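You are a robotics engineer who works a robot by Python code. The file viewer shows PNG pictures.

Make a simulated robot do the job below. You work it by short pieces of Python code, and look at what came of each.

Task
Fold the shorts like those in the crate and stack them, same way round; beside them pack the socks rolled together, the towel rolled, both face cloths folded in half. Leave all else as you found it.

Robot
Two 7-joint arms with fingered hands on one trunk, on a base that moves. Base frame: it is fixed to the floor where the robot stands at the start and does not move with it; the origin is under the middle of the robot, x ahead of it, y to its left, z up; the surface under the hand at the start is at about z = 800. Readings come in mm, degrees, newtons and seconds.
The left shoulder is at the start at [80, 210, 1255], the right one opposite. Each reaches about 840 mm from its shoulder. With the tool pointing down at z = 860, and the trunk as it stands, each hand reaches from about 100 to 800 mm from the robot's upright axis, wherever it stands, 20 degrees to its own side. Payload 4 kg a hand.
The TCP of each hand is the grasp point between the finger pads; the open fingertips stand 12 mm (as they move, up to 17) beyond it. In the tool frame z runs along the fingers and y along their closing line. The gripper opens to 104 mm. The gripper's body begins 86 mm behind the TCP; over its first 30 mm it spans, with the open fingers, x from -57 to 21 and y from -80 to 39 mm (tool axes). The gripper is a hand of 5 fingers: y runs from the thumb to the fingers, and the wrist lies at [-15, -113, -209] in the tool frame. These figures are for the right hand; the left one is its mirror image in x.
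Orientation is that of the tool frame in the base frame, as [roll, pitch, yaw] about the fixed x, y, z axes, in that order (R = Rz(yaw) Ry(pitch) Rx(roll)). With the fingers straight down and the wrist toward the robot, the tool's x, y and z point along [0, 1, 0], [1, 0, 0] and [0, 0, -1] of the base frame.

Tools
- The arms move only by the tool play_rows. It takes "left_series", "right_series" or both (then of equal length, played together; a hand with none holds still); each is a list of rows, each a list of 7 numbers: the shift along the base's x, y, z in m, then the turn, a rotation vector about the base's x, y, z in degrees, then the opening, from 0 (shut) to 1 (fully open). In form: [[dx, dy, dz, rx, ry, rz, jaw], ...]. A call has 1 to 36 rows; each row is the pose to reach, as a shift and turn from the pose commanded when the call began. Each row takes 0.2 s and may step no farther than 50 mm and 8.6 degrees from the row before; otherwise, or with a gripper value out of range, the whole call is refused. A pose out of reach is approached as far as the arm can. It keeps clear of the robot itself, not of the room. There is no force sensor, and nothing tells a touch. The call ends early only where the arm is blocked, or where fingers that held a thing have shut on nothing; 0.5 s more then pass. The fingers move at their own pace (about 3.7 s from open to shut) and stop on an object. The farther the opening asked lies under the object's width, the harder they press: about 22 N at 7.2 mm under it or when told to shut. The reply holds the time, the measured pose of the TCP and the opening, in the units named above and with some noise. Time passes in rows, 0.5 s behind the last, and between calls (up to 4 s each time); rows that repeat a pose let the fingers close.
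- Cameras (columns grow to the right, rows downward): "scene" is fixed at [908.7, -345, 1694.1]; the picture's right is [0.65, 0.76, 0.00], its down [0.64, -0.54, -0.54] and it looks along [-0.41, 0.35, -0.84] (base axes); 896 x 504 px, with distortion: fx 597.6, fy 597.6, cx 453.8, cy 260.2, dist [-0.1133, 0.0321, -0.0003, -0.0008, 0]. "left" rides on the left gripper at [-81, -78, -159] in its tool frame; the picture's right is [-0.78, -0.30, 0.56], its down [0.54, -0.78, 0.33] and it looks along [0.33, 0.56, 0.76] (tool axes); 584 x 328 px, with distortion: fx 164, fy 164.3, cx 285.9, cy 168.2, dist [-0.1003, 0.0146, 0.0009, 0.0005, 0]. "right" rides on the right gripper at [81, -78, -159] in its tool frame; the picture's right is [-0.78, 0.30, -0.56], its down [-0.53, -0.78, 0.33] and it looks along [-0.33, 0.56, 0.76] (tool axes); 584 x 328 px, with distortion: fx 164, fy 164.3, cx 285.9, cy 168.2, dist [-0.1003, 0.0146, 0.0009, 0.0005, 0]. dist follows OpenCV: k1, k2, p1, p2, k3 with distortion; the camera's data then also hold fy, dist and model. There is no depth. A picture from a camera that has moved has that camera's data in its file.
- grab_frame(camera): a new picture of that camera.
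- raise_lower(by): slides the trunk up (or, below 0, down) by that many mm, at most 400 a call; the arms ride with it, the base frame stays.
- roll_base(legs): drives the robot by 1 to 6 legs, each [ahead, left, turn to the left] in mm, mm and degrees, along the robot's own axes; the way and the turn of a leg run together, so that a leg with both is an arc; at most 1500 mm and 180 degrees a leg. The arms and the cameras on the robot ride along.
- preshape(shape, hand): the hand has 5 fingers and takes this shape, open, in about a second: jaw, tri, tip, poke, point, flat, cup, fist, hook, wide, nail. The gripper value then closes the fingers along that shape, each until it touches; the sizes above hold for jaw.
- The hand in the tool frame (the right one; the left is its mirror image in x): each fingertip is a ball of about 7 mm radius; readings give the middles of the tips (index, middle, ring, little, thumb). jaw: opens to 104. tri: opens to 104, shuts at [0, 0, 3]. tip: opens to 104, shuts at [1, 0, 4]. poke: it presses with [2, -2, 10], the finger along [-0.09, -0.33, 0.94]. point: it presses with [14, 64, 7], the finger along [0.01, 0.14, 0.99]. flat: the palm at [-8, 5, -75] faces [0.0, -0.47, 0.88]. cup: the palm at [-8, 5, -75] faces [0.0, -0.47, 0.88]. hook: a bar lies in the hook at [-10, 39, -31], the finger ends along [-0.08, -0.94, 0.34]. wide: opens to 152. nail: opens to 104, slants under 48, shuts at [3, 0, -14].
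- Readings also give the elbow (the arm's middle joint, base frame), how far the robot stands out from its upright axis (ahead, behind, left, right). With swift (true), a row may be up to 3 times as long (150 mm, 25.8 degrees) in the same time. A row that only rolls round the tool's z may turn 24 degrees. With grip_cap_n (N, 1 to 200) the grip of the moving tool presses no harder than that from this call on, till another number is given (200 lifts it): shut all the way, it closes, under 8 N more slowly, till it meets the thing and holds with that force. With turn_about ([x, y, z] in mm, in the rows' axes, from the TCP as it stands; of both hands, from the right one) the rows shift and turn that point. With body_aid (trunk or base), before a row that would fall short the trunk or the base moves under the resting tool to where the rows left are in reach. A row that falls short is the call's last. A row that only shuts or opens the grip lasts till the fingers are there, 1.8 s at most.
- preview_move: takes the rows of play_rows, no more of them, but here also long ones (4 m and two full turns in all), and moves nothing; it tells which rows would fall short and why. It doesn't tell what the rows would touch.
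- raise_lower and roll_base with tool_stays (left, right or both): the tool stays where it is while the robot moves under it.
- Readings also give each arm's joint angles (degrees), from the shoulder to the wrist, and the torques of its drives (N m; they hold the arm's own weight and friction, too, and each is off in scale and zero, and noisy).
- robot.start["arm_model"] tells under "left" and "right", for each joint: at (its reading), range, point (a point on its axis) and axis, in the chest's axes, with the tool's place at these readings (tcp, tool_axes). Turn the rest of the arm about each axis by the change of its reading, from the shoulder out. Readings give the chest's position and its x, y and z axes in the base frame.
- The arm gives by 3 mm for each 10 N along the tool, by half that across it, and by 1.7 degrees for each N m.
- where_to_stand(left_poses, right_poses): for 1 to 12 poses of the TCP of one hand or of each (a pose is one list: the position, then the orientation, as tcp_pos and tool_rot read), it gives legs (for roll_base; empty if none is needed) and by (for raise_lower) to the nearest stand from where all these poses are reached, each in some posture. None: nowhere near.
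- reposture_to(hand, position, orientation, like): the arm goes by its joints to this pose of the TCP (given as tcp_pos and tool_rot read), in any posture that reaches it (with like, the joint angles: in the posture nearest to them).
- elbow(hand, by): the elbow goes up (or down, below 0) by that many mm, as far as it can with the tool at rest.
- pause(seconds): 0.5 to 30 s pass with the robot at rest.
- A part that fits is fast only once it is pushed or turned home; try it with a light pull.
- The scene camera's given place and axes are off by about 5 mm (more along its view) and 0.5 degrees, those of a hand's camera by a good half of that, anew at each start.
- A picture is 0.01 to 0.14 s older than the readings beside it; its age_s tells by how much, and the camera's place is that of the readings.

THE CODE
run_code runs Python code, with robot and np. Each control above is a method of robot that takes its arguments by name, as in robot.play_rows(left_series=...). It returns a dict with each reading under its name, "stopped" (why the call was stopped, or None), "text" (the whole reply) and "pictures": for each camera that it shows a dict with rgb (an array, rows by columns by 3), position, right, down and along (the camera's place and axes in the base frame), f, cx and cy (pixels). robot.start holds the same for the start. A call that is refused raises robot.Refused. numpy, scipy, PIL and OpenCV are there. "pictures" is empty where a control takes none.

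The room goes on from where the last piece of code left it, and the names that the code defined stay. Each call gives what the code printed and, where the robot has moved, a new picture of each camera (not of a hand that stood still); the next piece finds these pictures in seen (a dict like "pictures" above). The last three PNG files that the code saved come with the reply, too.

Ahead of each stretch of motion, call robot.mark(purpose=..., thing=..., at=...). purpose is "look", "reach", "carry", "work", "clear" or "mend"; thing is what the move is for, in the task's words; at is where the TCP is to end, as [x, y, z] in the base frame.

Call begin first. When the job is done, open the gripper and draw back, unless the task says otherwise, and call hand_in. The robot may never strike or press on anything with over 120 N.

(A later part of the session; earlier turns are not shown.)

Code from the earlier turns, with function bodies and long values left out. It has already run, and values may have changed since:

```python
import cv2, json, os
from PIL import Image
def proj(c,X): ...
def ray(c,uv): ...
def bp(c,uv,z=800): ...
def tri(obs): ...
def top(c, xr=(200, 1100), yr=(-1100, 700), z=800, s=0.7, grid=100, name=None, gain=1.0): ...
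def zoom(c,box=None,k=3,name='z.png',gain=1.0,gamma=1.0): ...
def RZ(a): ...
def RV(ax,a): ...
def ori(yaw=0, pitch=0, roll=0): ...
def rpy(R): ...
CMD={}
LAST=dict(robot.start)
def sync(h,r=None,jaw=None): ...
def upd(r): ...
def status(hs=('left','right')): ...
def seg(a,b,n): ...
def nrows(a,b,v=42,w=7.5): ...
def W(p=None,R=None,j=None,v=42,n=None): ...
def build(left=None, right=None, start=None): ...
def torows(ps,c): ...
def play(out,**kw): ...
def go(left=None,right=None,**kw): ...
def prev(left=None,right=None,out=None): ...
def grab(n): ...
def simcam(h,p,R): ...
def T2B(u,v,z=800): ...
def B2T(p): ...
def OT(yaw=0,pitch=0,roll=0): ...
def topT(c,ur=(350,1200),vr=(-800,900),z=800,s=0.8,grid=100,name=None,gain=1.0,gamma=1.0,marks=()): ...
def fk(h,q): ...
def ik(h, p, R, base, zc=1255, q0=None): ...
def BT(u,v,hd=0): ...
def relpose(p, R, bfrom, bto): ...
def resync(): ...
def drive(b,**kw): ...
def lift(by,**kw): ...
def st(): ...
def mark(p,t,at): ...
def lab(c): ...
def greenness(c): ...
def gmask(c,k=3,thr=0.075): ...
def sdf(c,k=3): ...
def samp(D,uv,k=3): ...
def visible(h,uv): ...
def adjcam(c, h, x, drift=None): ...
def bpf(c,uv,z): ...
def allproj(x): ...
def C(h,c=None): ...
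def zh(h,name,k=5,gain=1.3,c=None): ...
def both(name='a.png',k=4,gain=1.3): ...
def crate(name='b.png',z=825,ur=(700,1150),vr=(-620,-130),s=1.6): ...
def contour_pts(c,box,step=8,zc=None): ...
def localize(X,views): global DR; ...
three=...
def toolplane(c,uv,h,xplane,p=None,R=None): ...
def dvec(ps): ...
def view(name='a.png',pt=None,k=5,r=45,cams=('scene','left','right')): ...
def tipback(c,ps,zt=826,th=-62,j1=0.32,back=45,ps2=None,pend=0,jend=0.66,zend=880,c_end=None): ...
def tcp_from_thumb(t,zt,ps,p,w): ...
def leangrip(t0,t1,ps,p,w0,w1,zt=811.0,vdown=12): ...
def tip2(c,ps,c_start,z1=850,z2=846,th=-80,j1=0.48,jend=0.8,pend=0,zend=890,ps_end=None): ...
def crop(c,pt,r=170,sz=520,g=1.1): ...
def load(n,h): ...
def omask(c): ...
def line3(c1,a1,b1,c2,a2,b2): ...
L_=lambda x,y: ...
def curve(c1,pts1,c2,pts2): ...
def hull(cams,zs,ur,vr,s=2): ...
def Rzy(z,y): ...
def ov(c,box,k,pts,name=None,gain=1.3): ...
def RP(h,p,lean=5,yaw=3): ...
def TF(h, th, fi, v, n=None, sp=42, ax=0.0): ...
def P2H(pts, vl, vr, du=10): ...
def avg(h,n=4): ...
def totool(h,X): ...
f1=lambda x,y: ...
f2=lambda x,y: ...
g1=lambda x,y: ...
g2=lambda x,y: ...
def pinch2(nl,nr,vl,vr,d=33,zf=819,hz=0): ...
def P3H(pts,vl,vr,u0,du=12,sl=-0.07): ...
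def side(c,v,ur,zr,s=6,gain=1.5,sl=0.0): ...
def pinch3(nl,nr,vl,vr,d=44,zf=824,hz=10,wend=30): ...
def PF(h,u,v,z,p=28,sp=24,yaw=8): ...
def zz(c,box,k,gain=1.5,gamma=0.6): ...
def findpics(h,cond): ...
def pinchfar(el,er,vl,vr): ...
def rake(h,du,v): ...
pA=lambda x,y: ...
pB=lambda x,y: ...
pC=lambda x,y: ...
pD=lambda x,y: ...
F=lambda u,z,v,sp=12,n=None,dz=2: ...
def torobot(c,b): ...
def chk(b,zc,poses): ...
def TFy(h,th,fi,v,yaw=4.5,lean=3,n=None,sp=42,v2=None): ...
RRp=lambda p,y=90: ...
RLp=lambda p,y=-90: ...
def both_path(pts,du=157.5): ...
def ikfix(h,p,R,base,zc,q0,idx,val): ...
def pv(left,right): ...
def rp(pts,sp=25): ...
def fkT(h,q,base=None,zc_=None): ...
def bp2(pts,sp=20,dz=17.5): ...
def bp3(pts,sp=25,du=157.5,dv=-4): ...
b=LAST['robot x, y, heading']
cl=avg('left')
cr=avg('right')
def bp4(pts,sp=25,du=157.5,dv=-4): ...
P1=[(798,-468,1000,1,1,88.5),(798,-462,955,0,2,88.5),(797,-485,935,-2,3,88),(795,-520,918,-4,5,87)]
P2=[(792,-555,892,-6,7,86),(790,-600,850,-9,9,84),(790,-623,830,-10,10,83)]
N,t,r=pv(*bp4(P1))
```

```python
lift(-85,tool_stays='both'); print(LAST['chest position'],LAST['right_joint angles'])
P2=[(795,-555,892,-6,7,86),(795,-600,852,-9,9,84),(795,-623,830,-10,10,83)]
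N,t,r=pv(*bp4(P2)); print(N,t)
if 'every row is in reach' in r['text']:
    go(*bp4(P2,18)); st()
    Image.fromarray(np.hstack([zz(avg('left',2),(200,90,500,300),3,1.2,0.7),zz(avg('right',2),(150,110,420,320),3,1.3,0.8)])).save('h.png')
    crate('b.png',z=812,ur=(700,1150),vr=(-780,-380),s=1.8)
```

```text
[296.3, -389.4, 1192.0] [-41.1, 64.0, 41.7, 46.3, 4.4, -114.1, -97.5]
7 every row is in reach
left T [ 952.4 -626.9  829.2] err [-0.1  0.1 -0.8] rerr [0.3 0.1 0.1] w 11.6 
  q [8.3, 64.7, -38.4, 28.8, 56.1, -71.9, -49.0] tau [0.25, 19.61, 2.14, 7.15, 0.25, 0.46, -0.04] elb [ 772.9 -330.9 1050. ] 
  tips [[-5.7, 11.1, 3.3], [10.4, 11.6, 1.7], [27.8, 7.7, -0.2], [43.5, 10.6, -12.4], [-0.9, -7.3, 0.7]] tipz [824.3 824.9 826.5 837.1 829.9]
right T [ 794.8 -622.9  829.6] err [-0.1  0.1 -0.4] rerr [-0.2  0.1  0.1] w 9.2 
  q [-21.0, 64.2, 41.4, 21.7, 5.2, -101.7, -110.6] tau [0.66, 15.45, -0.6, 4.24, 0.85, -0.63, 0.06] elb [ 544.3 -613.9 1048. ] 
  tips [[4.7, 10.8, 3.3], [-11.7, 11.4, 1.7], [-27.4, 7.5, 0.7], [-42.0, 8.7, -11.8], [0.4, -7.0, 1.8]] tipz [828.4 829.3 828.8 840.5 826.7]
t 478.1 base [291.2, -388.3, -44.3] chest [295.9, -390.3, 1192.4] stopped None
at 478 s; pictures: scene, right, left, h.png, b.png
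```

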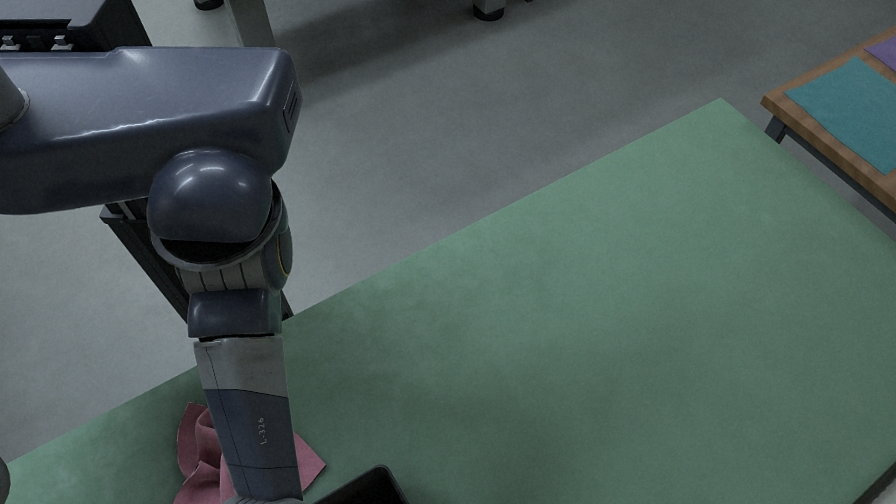

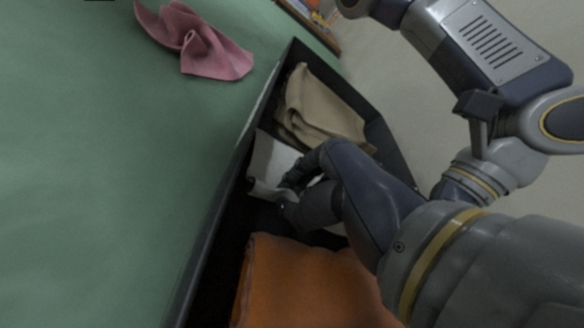

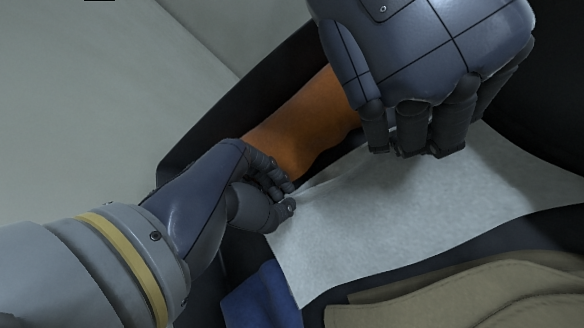

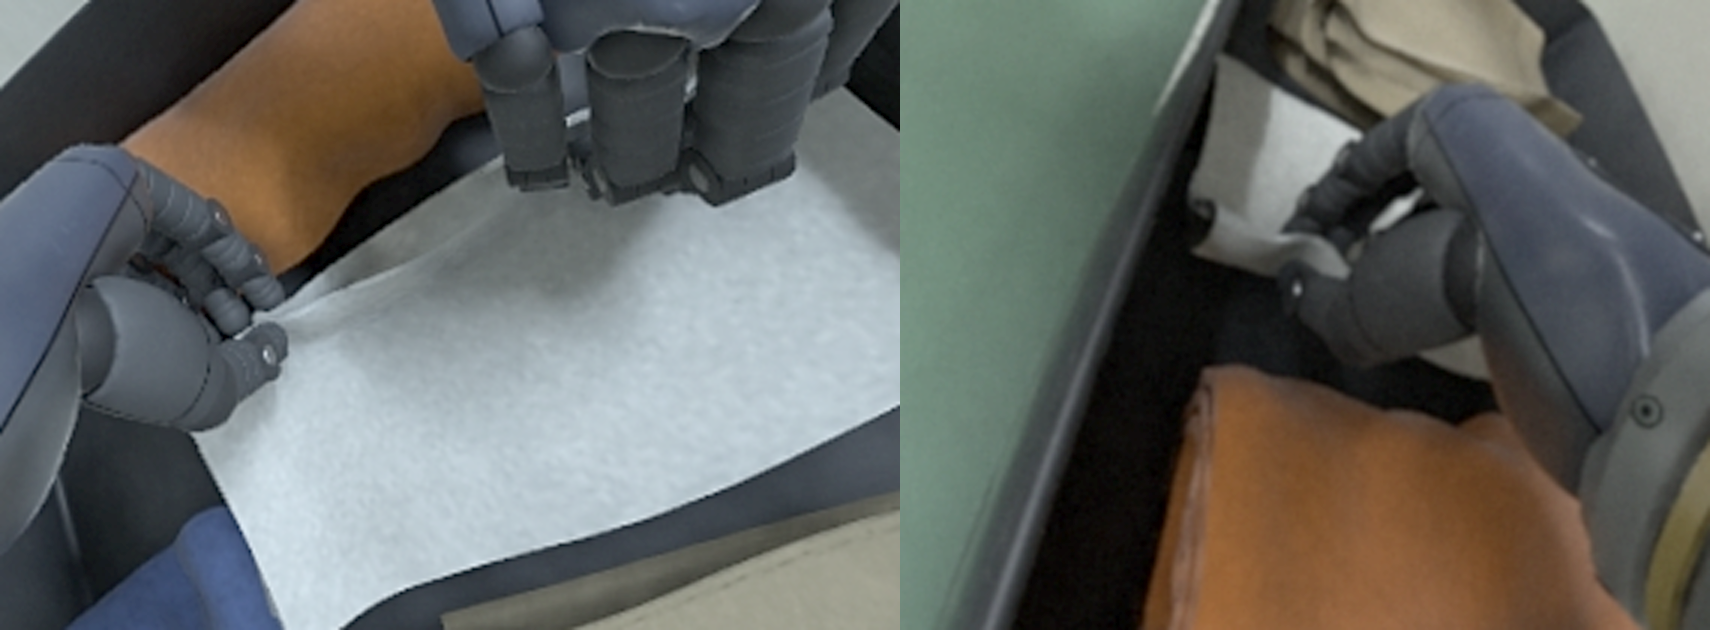

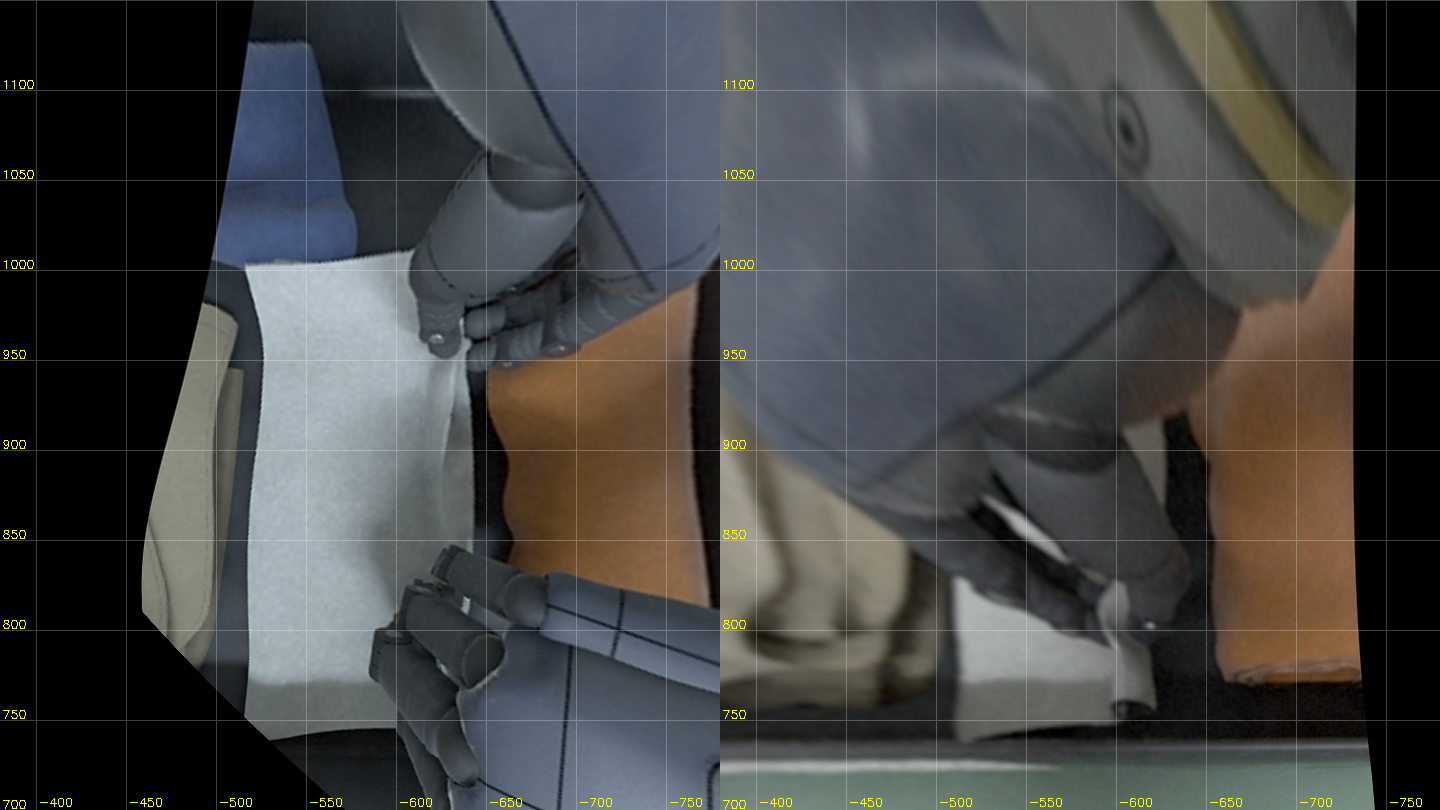

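```python
def bp5(pts,sp=25,du=157.5,dv=-4):
    L=[W(T2B(p[0]+du,p[1]+dv,p[2]),RLp(p[3],-91.5),j=p[6],v=sp,n=p[7]) for p in pts]; Rr=[W(T2B(p[0],p[1],p[2]),RRp(p[4],p[5]),j=p[6],v=sp,n=p[7]) for p in pts]
    return L,Rr
P3=[(795,-626,828,-10,10,83,0.27,3),(795,-628,829,-10,10,83,0.27,2),(795,-640,840,-10,10,83,0.3,3),(792,-646,865,-8,7,83,0.3,2),(785,-630,905,-2,2,80,0.35,2)]
N,t,r=pv(*bp5(P3)); print(N,t)
if 'every row is in reach' in r['text']:
    mark('clear','white face cloth',T2B(785,-630,905))
    go(*bp5(P3)); st()
    Image.fromarray(np.hstack([zz(avg('left',2),(200,90,540,328),3,1.2,0.7),zz(avg('right',2),(150,90,420,328),3,1.3,0.8)])).save('h.png')
    crate('b.png',z=810,ur=(700,1150),vr=(-780,-380),s=1.8)
```

```text
12 every row is in reach
left T [ 942.2 -633.3  905.1] err [-0.2  0.7  0.1] rerr [0.3 0.1 0.2] w 36.0 
  q [14.1, 63.6, -37.1, 45.4, 59.1, -77.5, -42.7] tau [-0.53, 18.97, 3.07, 6.5, 0.57, 0.47, -0.01] elb [ 780.1 -304.6 1045. ] 
  tips [[-6.3, 24.8, 2.9], [10.7, 25.0, 4.0], [27.7, 25.8, 0.2], [42.9, 28.2, -11.4], [0.8, -25.8, 3.3]] tipz [901.6 899.5 902.3 912.9 902.8]
right T [ 783.8 -628.8  905.1] err [-1.   1.3  0.1] rerr [ 0.1 -0.   0.1] w 35.3 
  q [-28.7, 63.4, 38.8, 44.5, 3.5, -114.6, -101.2] tau [0.96, 15.03, -1.61, 4.31, 0.85, -0.15, -0.02] elb [ 547.3 -579.1 1044. ] 
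  tips [[6.5, 25.1, 4.2], [-10.6, 23.8, 4.4], [-28.2, 25.8, -0.3], [-43.0, 28.4, -12.1], [0.7, -26.3, 3.4]] tipz [902.2 901.  904.9 916.  900.8]
t 481.4 base [291.2, -388.3, -44.3] chest [295.8, -389.8, 1192.3] stopped None
at 481 s; pictures: scene, right, left, h.png, b.png
```

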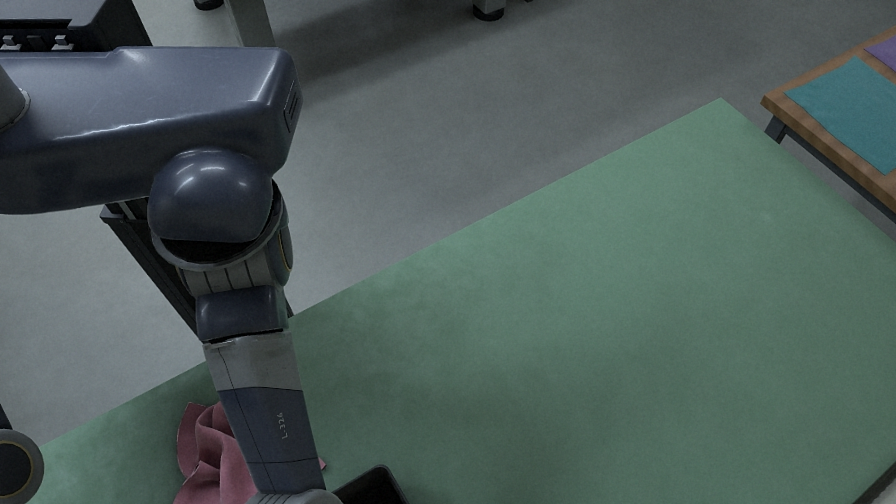

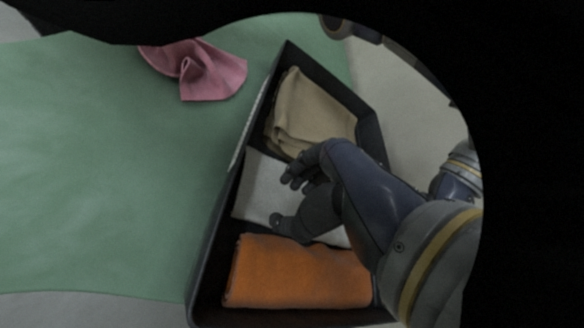

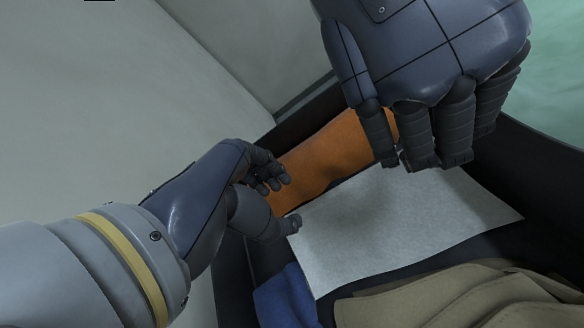

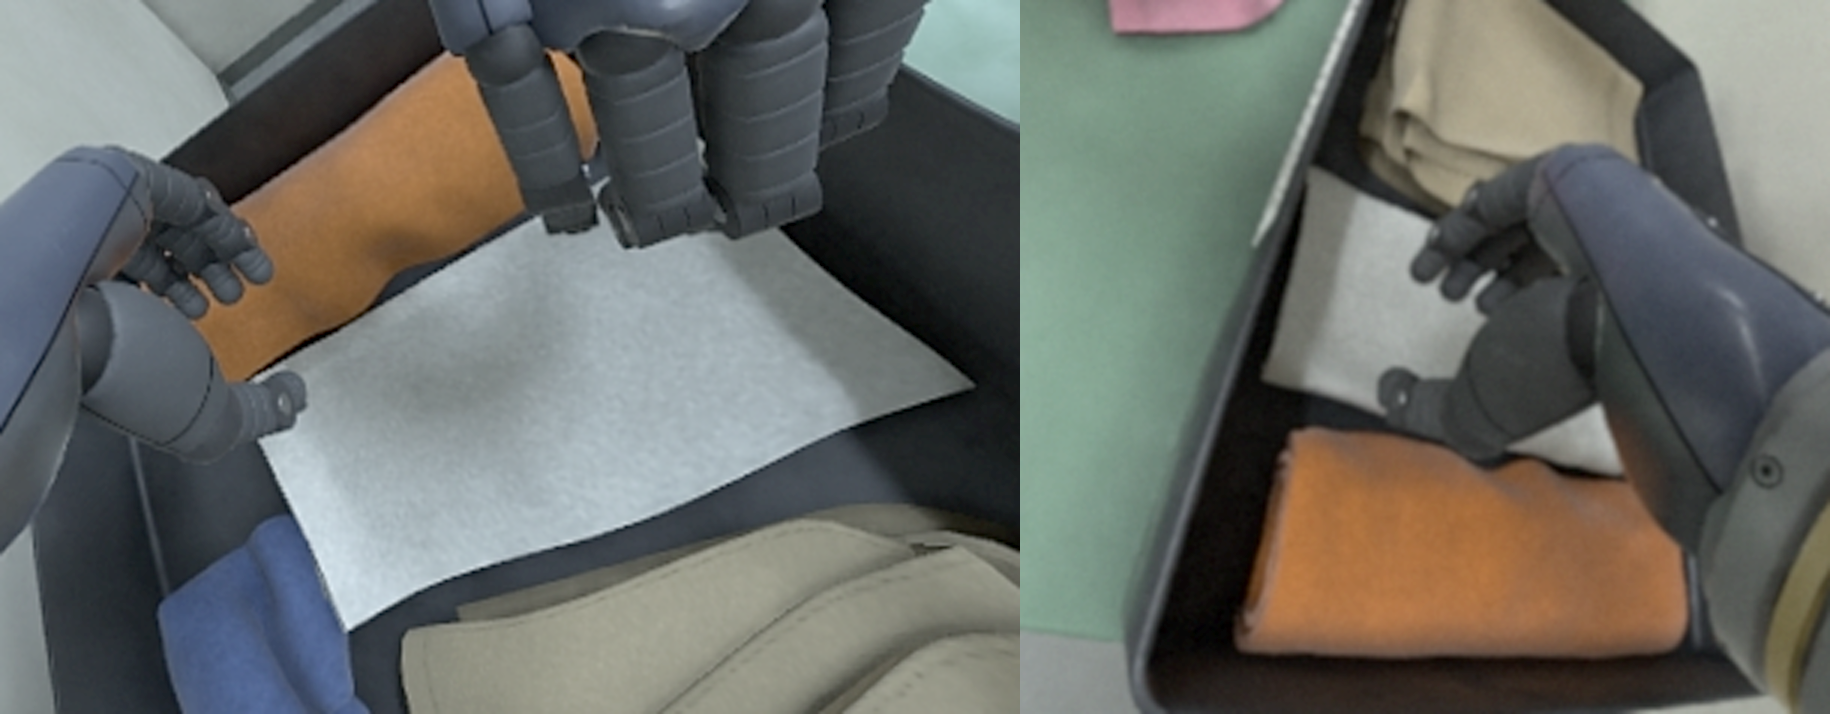

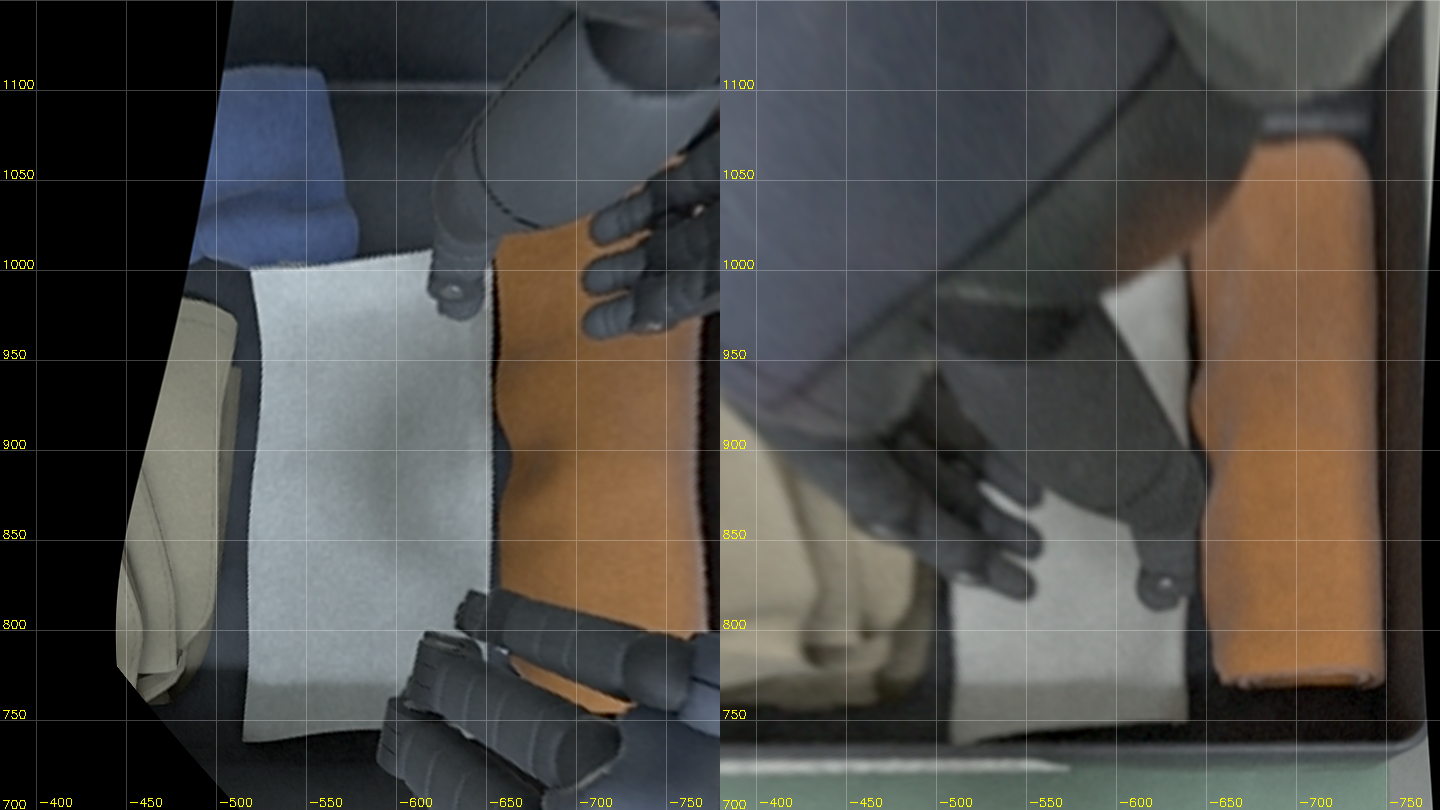

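```python
s0=C('scene',robot.start['pictures']['scene'])
ims=[topT(c,(400,740),(-540,-200),z=804,s=2.0,grid=50,gain=g) for c,g in ((cr,1.4),(cl,1.2))]
Image.fromarray(np.hstack(ims)).save('a.png')
Image.fromarray(np.hstack([zz(cr,(100,80,240,195),6,1.4,0.8),zz(s0,(165,370,340,504),5,1.4,0.8)[:670].repeat(1,0) if False else cv2.resize(zz(s0,(165,370,340,504),5,1.4,0.8),(900,690))])).save('b.png')
```

```text
at 481 s; pictures: a.png, b.png
```

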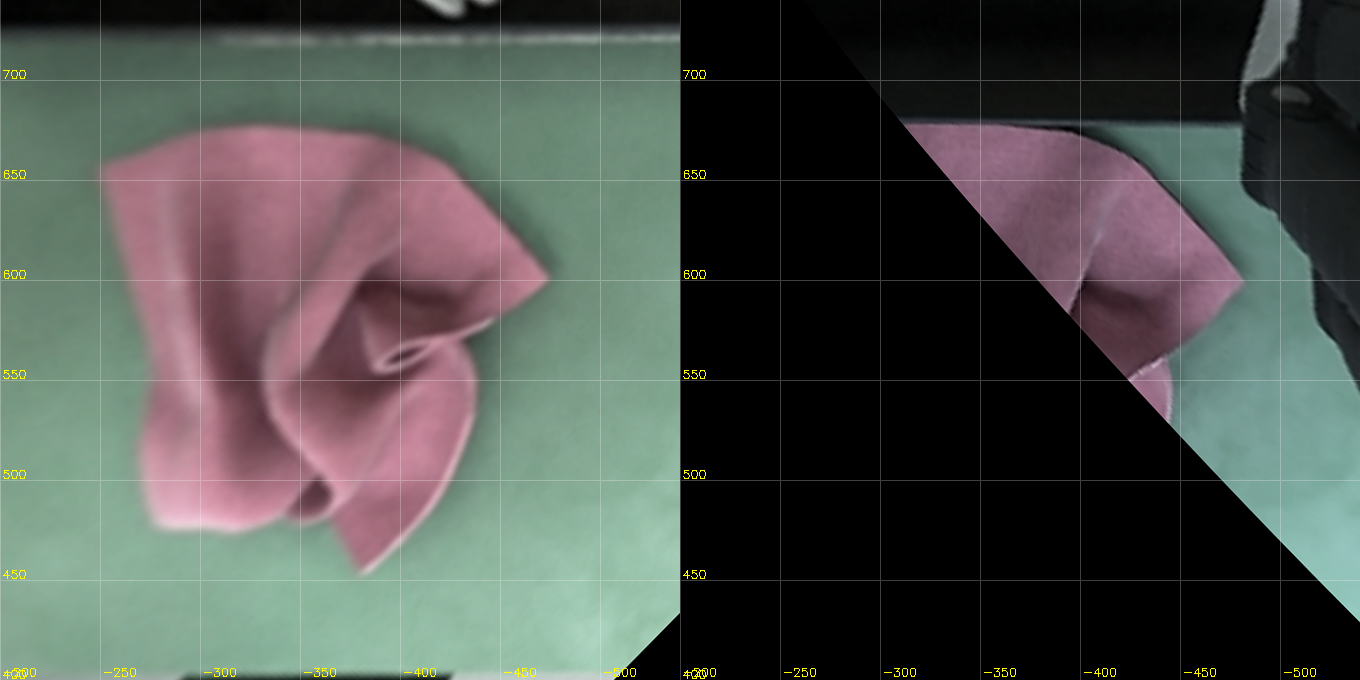

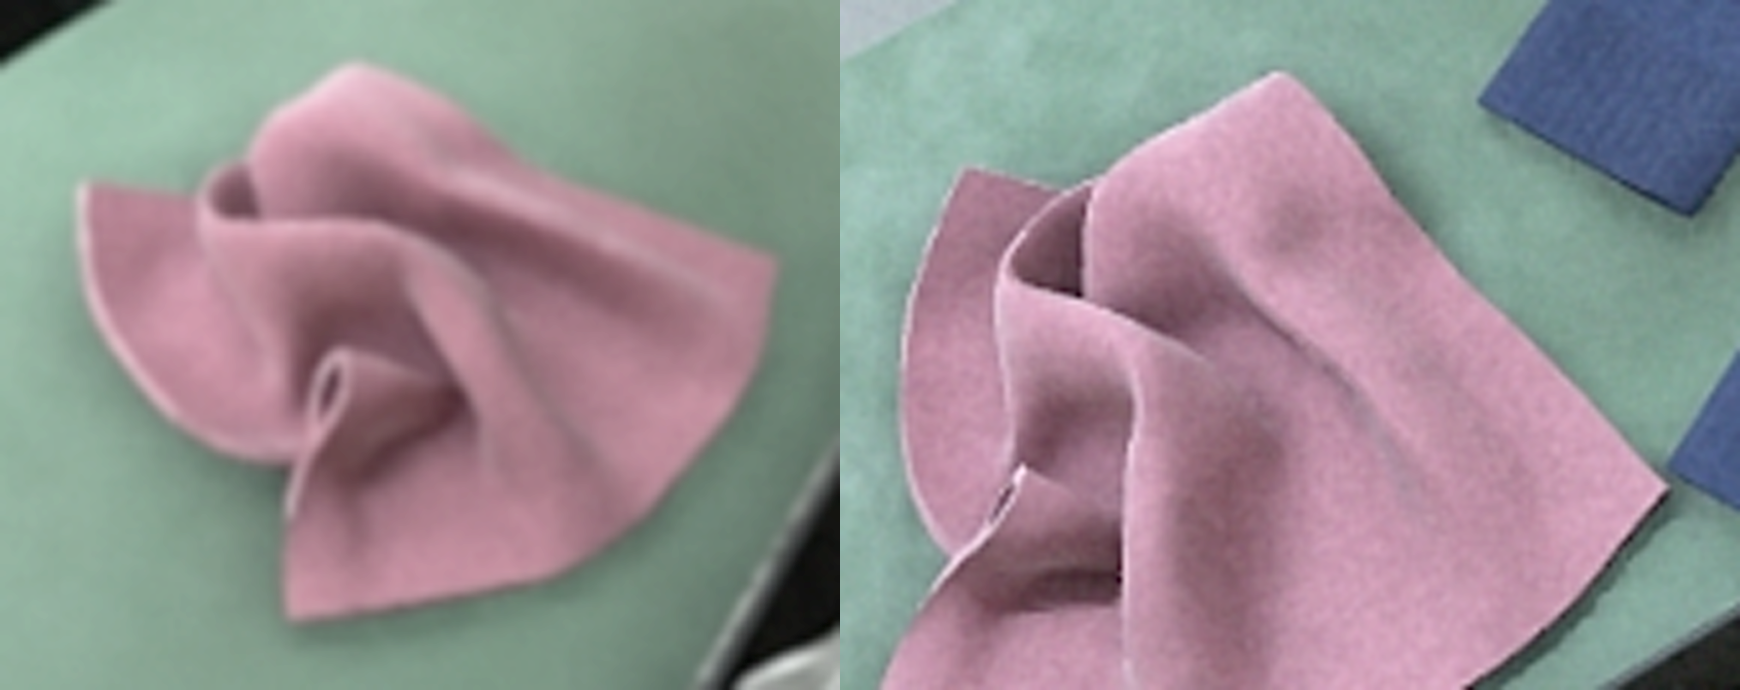

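```python
def Rh(h,yaw,p=1,lean=3): return RZ(yaw)*RP(h,p,lean,0)
def best(h,p,R,b_,zc_):
    return min((ik(h,p,R,b_,zc_,q0) for q0 in ([20,45,-45,70,20,-60,30],[40,40,-70,100,50,-70,-30])),key=lambda o:o[1])
for ub,zc_ in ((100,1380),(130,1400),(160,1420),(160,1460)):
    b_=BT(ub,-400,0); print('base',ub,zc_)
    for h,u,v,z,y,p in (('left',641,-284,811,-25,1),('right',606,-448,811,-5,1),('right',430,-490,1025,40,1),('right',430,-490,1025,40,15),('right',648,-490,811,40,1)):
        print('  ',h,u,v,z,y,p,*best(h,T2B(u,v,z),Rh(h,y,p),b_,zc_))
```

```text
base 100 1380
   left 641 -284 811 -25 1 [ 26.  24. -51.  54.  34. -34. -18.] 0.0 [ 269.4 -127.2 1100.4] [ 545.8 -211.  1017.2]
   right 606 -448 811 -5 1 [  7.  17. -47.  60. -18. -44.  58.] 0.0 [ 249.2 -632.9 1089.3] [ 487.  -463.6 1017.2]
   right 430 -490 1025 40 1 [ -0. -13.  -6. 126.  21. -83. -30.] 0.0 [  91.5 -612.  1092.3] [ 356.9 -585.2 1231.1]
   right 430 -490 1025 40 15 [ -3. -25.   3. 127.  39. -64. -45.] 0.0 [  31.1 -614.6 1117.9] [ 321.3 -615.  1196.7]
   right 648 -490 811 40 1 [ 18.  29. -45.  45.  52. -38. -43.] 0.0 [ 300.7 -664.6 1111.6] [ 574.9 -585.2 1017.1]
base 130 1400
   left 641 -284 811 -25 1 [ 30.  18. -51.  56.  32. -32. -22.] 0.0 [ 269.9 -136.6 1110.6] [ 545.8 -211.  1017.2]
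   right 606 -448 811 -5 1 [  8.  12. -47.  61. -24. -42.  60.] 0.0 [ 252.6 -630.7 1103.8] [ 487.  -463.6 1017.2]
   right 430 -490 1025 40 1 [ -8. -22.  -1. 128.  21. -74. -30.] 0.0 [  77.  -628.9 1130.3] [ 356.9 -585.2 1231.1]
   right 430 -490 1025 40 15 [ -4. -34.   4. 127.  42. -56. -50.] 0.0 [  22.5 -619.7 1163.8] [ 321.3 -615.  1196.7]
   right 648 -490 811 40 1 [ 22.  24. -48.  48.  50. -36. -44.] 0.0 [ 304.  -664.3 1120.9] [ 574.9 -585.2 1017.1]
base 160 1420
   left 641 -284 811 -25 1 [ 32.  12. -48.  57.  31. -30. -28.] 0.0 [ 270.9 -151.8 1123.5] [ 545.8 -211.  1017.2]
   right 606 -448 811 -5 1 [ 10.   7. -47.  61. -30. -39.  63.] 0.0 [ 257.3 -627.5 1120.9] [ 487.  -463.6 1017.2]
   right 430 -490 1025 40 1 [-12. -32.   0. 128.  21. -65. -31.] 0.0 [  67.6 -645.1 1175.1] [ 356.9 -585.2 1231.1]
   right 430 -490 1025 40 15 [ -4. -42.   3. 126.  46. -49. -58.] 0.0 [  21.2 -623.1 1212.3] [ 321.3 -615.  1196.7]
   right 648 -490 811 40 1 [ 26.  19. -49.  50.  49. -34. -47.] 0.0 [ 307.1 -659.2 1132.1] [ 574.9 -585.2 1017.1]
base 160 1460
   left 641 -284 811 -25 1 [ 28.  17. -54.  45.  42. -20. -30.] 0.0 [ 296.7 -139.3 1169.4] [ 545.8 -211.  1017.2]
   right 606 -448 811 -5 1 [  3.  11. -47.  49. -34. -34.  76.] 0.0 [ 280.7 -626.4 1163.3] [ 487.  -463.6 1017.2]
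   right 430 -490 1025 40 1 [-11. -33.  -0. 121.  23. -57. -35.] 0.0 [  62.1 -643.4 1218.7] [ 356.9 -585.2 1231.1]
   right 430 -490 1025 40 15 [ -5. -41.   3. 118.  51. -44. -64.] 0.0 [  25.3 -625.5 1248.2] [ 321.3 -615.  1196.7]
   right 648 -490 811 40 1 [ 16.  22. -41.  36.  61. -27. -61.] 0.0 [ 327.2 -647.5 1175.9] [ 574.9 -585.2 1017.1]
at 481 s; pictures: none, as the robot has not moved
```

```python
mark('reach','pink face cloth',T2B(606,-448,811))
lift(200)
crate('b.png',z=812,ur=(700,1150),vr=(-780,-380),s=1.8)
cL1=avg('left',3); cR1=avg('right',3)
drive(BT(125,-400,0)); st()
three((400,760),(-560,-180),z=804,s=1.6,name='a.png')
```

```text
base now [70.6, -411.4, -8.2] T [ 129.2 -396.9] 0.1 wanted [  65.9 -413.9   -8.3] None
left T [ 784.5 -281.5 1104.5] err [0. 0. 0.] rerr [0. 0. 0.] w 36.0 
  q [14.2, 63.4, -37.1, 45.6, 59.0, -77.6, -42.6] tau [-0.74, 19.49, 3.23, 6.49, 0.64, 0.51, -0.03] elb [ 460.8 -110.6 1243. ] 
  tips [[-6.3, 24.8, 2.9], [10.7, 25.0, 4.0], [27.7, 25.8, 0.2], [42.9, 28.2, -11.4], [0.8, -25.8, 3.3]] tipz [1101.  1098.9 1101.7 1112.3 1102.2]
right T [ 653.7 -371.1 1104.6] err [0. 0. 0.] rerr [0. 0. 0.] w 35.3 
  q [-29.3, 63.8, 40.8, 44.5, 1.4, -114.7, -102.0] tau [1.24, 15.5, -1.97, 4.32, 0.79, -0.16, -0.05] elb [ 432.9 -466.4 1246. ] 
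  tips [[6.5, 25.1, 4.2], [-10.6, 23.8, 4.4], [-28.2, 25.8, -0.3], [-43.0, 28.4, -12.1], [0.7, -26.3, 3.4]] tipz [1101.7 1100.5 1104.4 1115.5 1100.3]
t 487.1 base [70.6, -411.4, -8.2] chest [75.8, -410.3, 1391.7] stopped None
at 487 s; pictures: scene, right, left, b.png, a.png
```

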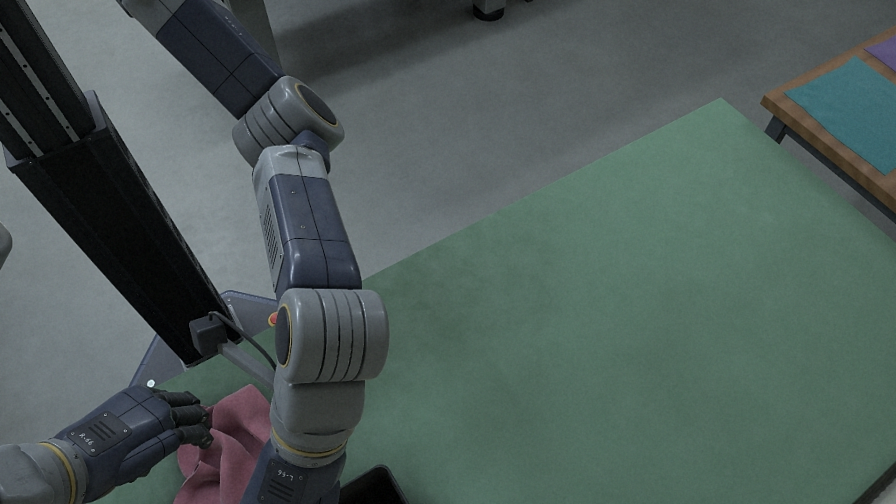

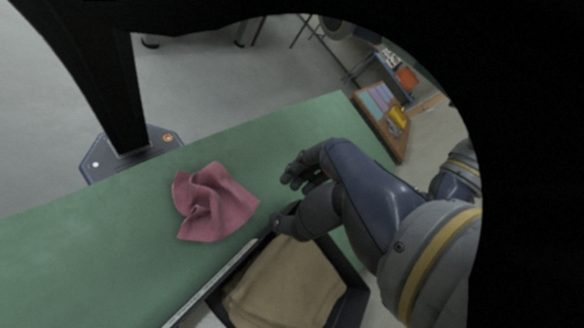

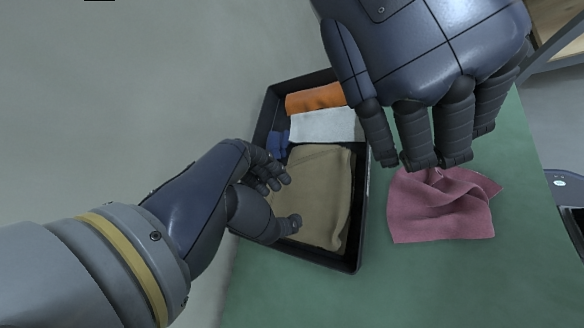

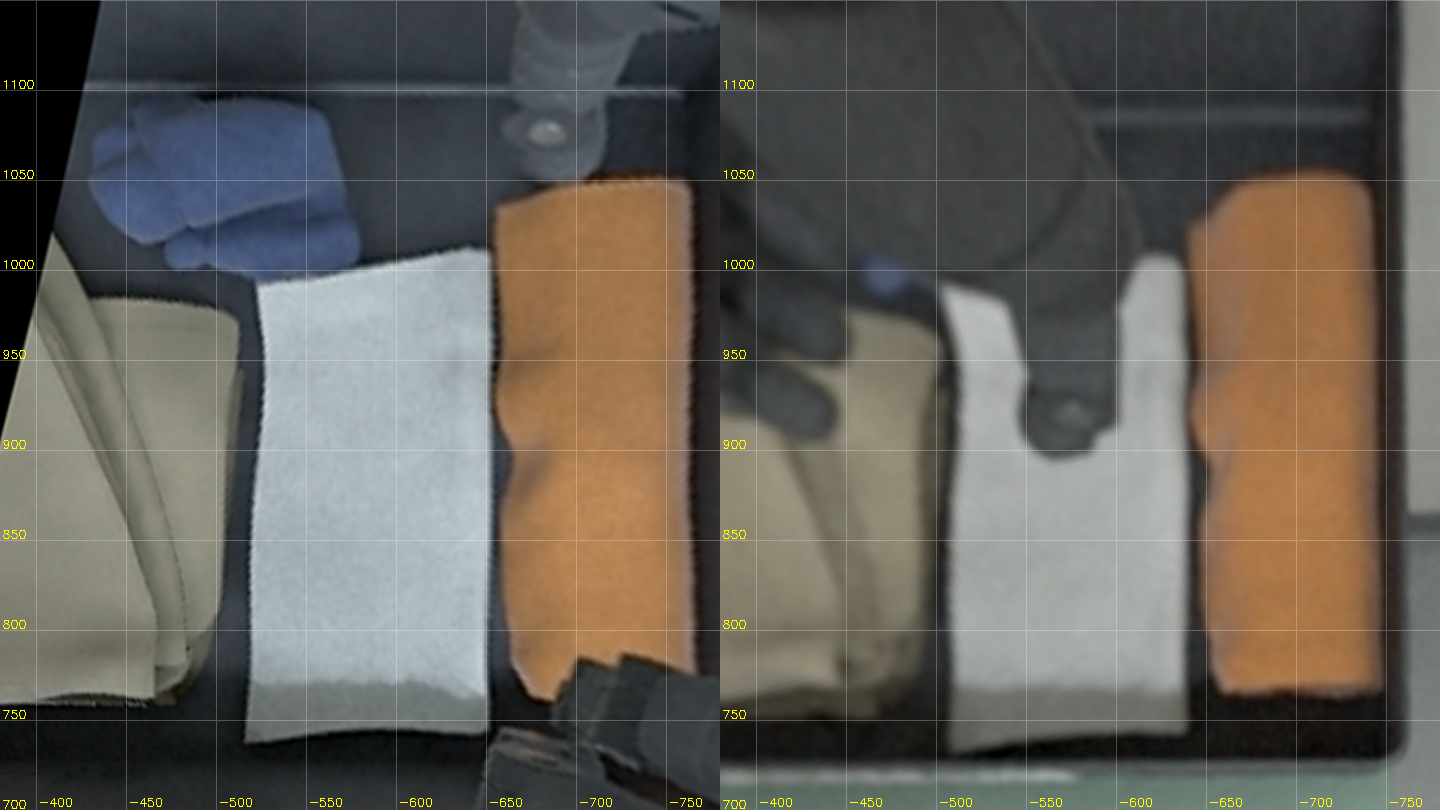

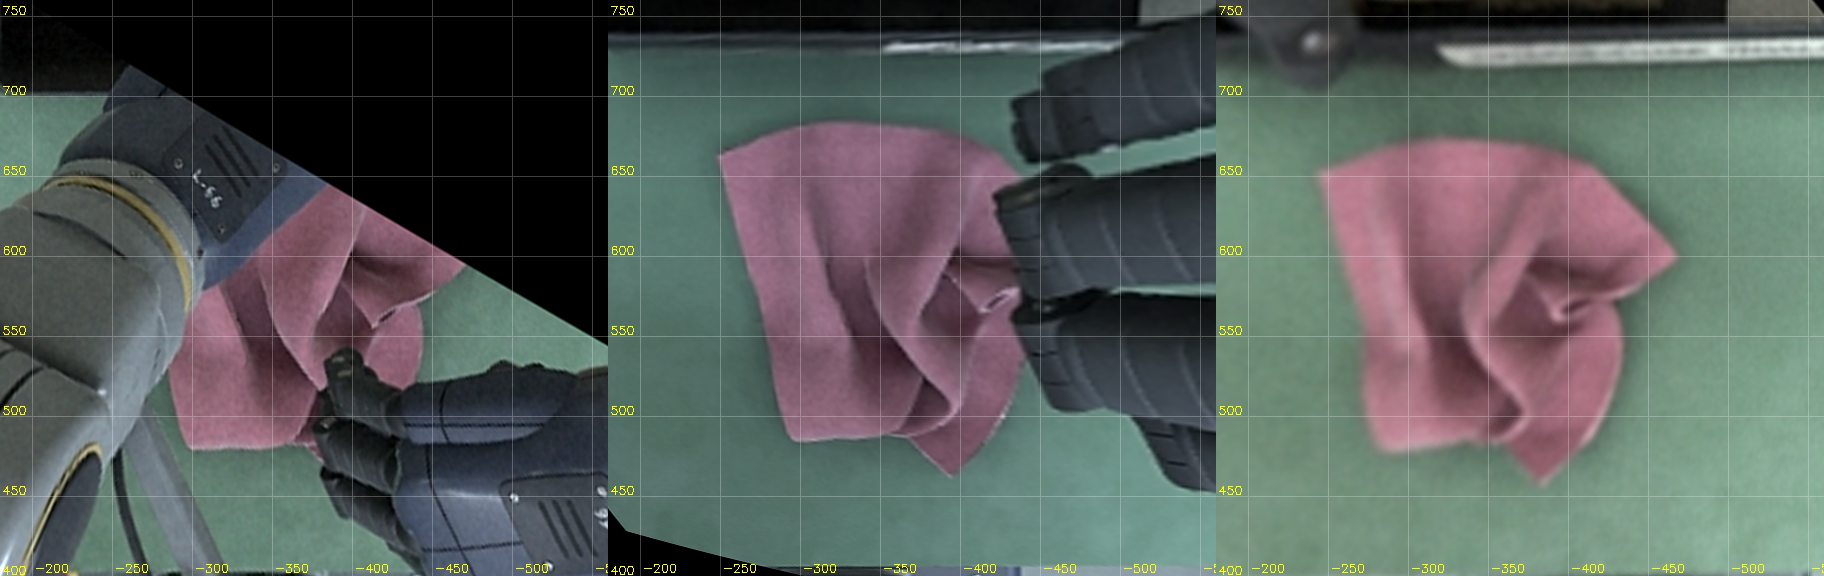

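```python
L=[W(T2B(690,-270,1000),Rh('left',-60,1,5),0.42),W(T2B(641,-278,875),Rh('left',-38,1,5),0.42)]
Rr=[W(T2B(620,-420,1000),Rh('right',65,1,5),0.38),W(T2B(602,-446,875),Rh('right',15,1,5),0.38)]
N,t,r=pv(L,Rr); print(N,t)
if 'every row is in reach' in r['text']:
    go(L,Rr); st()
    cl=avg('left'); cr=avg('right'); print(B2T(cl['position']),B2T(cr['position']))
    ims=[topT(c,(480,720),(-520,-200),z=804,s=2.6,grid=20,gain=g) for c,g in ((cl,1.2),(cr,1.4))]
    Image.fromarray(np.hstack(ims)).save('a.png')
    Image.fromarray(np.hstack([zz(cl,(220,130,470,328),3.6,1.2,0.8),zz(cr,(130,130,380,328),3.6,1.3,0.8)])).save('h.png')
```

```text
14 every row is in reach
left T [ 640.8 -278.2  875.4] err [-0.3 -0.2  0.4] rerr [ 0.   0.3 -0.2] w 42.2 
  q [29.2, 17.8, -39.6, 68.4, 39.0, -53.9, -39.9] tau [-0.36, 9.98, 1.31, 8.34, 0.53, 0.51, -0.02] elb [ 271.7 -137.2 1102. ] 
  tips [[-5.6, 29.2, 4.4], [10.9, 28.8, 4.1], [28.0, 28.3, -0.8], [41.9, 30.2, -11.6], [0.2, -28.9, 3.2]] tipz [871.9 870.7 874.1 883.6 871.8]
right T [ 603.  -446.4  875.2] err [ 0.9 -0.6  0.2] rerr [-0.2 -0.   0.2] w 38.0 
  q [-86.2, 21.6, 91.3, 80.1, -2.3, -45.9, -24.4] tau [1.06, 5.15, -2.9, 6.01, 0.32, 0.72, -0.05] elb [ 197.3 -493.7 1113. ] 
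  tips [[7.2, 27.5, 4.0], [-10.8, 25.9, 3.5], [-27.3, 27.2, 0.7], [-43.1, 28.8, -11.7], [0.2, -26.9, 2.9]] tipz [872.3 871.3 872.7 883.8 871.9]
t 491.0 base [70.7, -411.4, -8.2] chest [74.5, -410.3, 1391.8] stopped None
[ 538.5 -281.6 1037.8] [ 514.4 -405.7 1032.4]
at 491 s; pictures: scene, right, left, a.png, h.png
```

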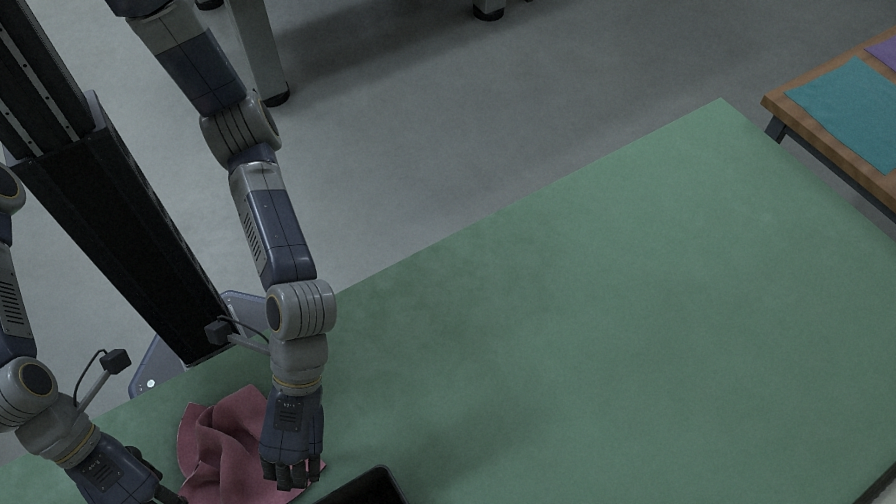

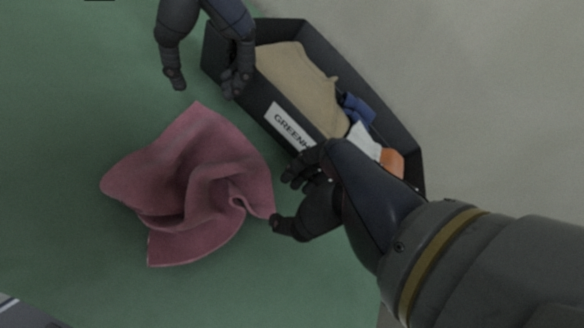

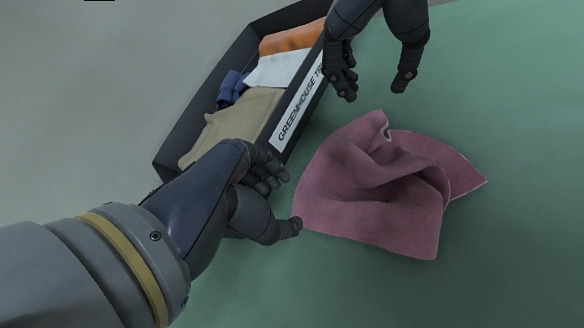

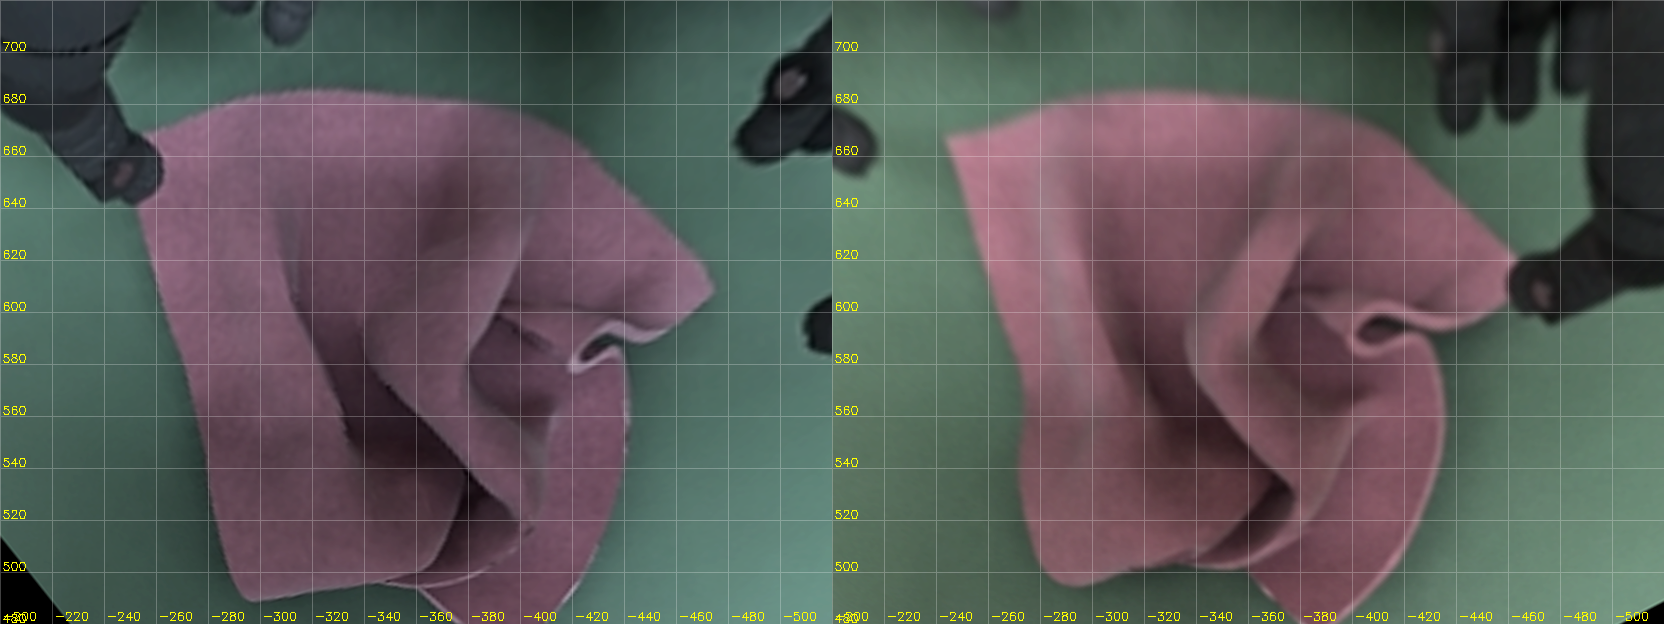

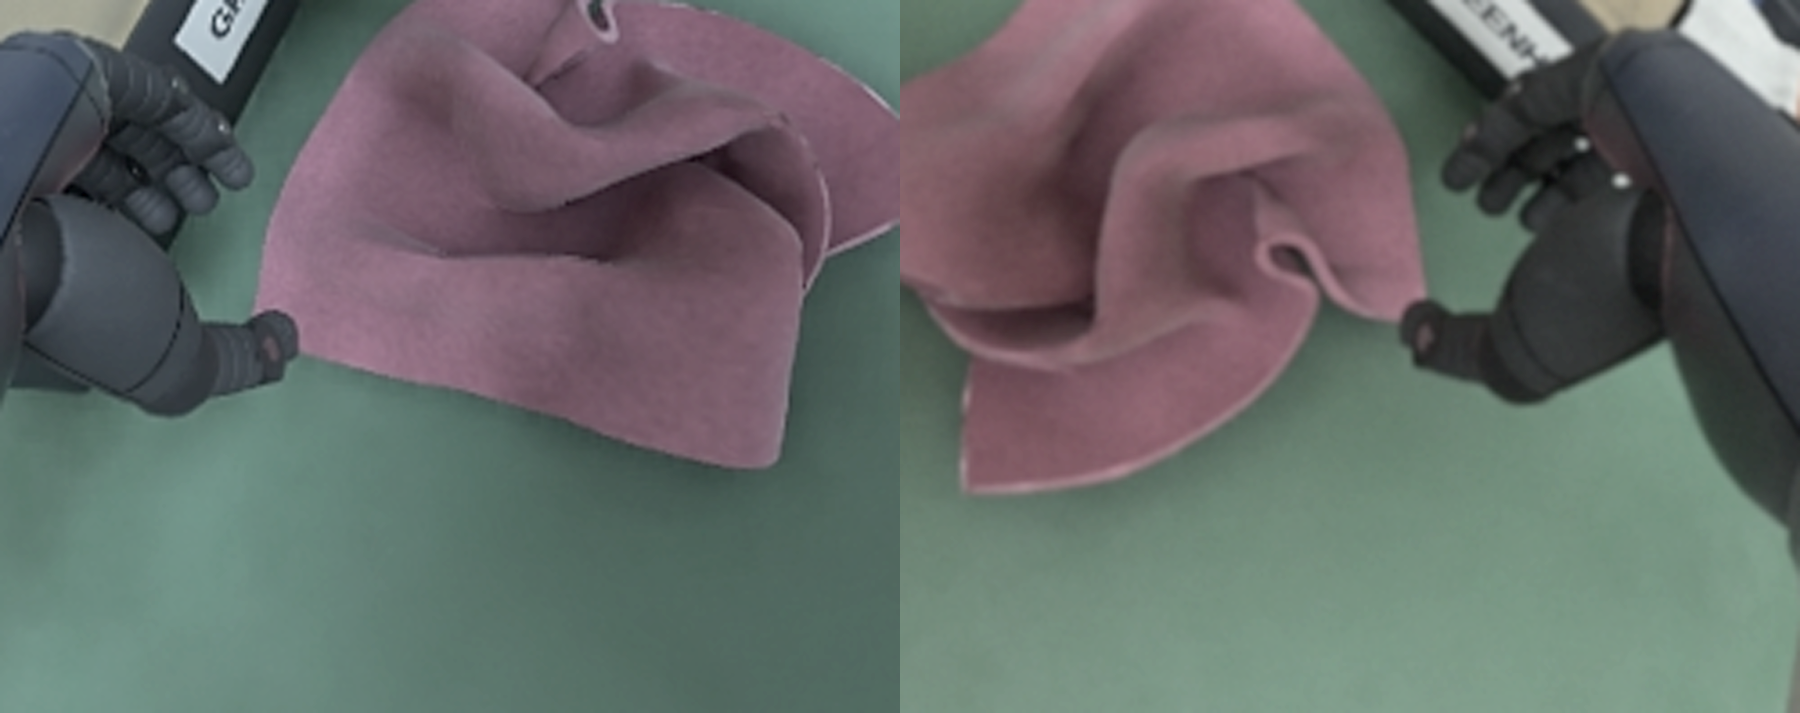

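```python
def two(u,v,z,sp_,yl,yr,p=1,ang=0,j=None,vv=42,n=None):
    d=np.array([-np.sin(np.radians(ang)),np.cos(np.radians(ang))])*sp_/2
    return (W(T2B(u+d[0],v+d[1],z),Rh('left',yl,p,5),j,vv,n),W(T2B(u-d[0],v-d[1],z),Rh('right',yr,p,5),j,vv,n))
def LR(ws): return [w[0] for w in ws],[w[1] for w in ws]
pin=[(W(T2B(647,-279,830),Rh('left',-32,1,5),0.42),W(T2B(621,-436,830),Rh('right',25,1,5),0.37)),
     (W(T2B(647,-279,811),Rh('left',-32,1,5),0.42,n=2),W(T2B(621,-436,811),Rh('right',25,1,5),0.37,n=2))]
rest=[two(620,-365,900,155,-35,35,ang=-6),two(560,-390,1050,165,-40,50),two(425,-400,1030,165,-40,50),two(520,-400,930,165,-40,50),two(640,-400,812,165,-40,50)]
N,t,r=pv(*LR(pin+rest)); print(N,r['text'][:500])
N,t,r=pv(*LR(pin+rest[:2])); print(N,t)
```

```text
24 every row is in reach
left fingertips at the last pose, as now bent (base frame): [[602.0, -432.0, 808.0], [615.0, -421.0, 807.0], [628.0, -410.0, 809.0], [640.0, -401.0, 820.0], [568.0, -385.0, 808.0]]
right fingertips at the last pose, as now bent (base frame): [[580.0, -547.0, 809.0], [591.0, -560.0, 807.0], [603.0, -573.0, 810.0], [615.0, -583.0, 821.0], [544.0, -587.0, 808.0]]
11 every row is in reach
at 491 s; pictures: scene
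```

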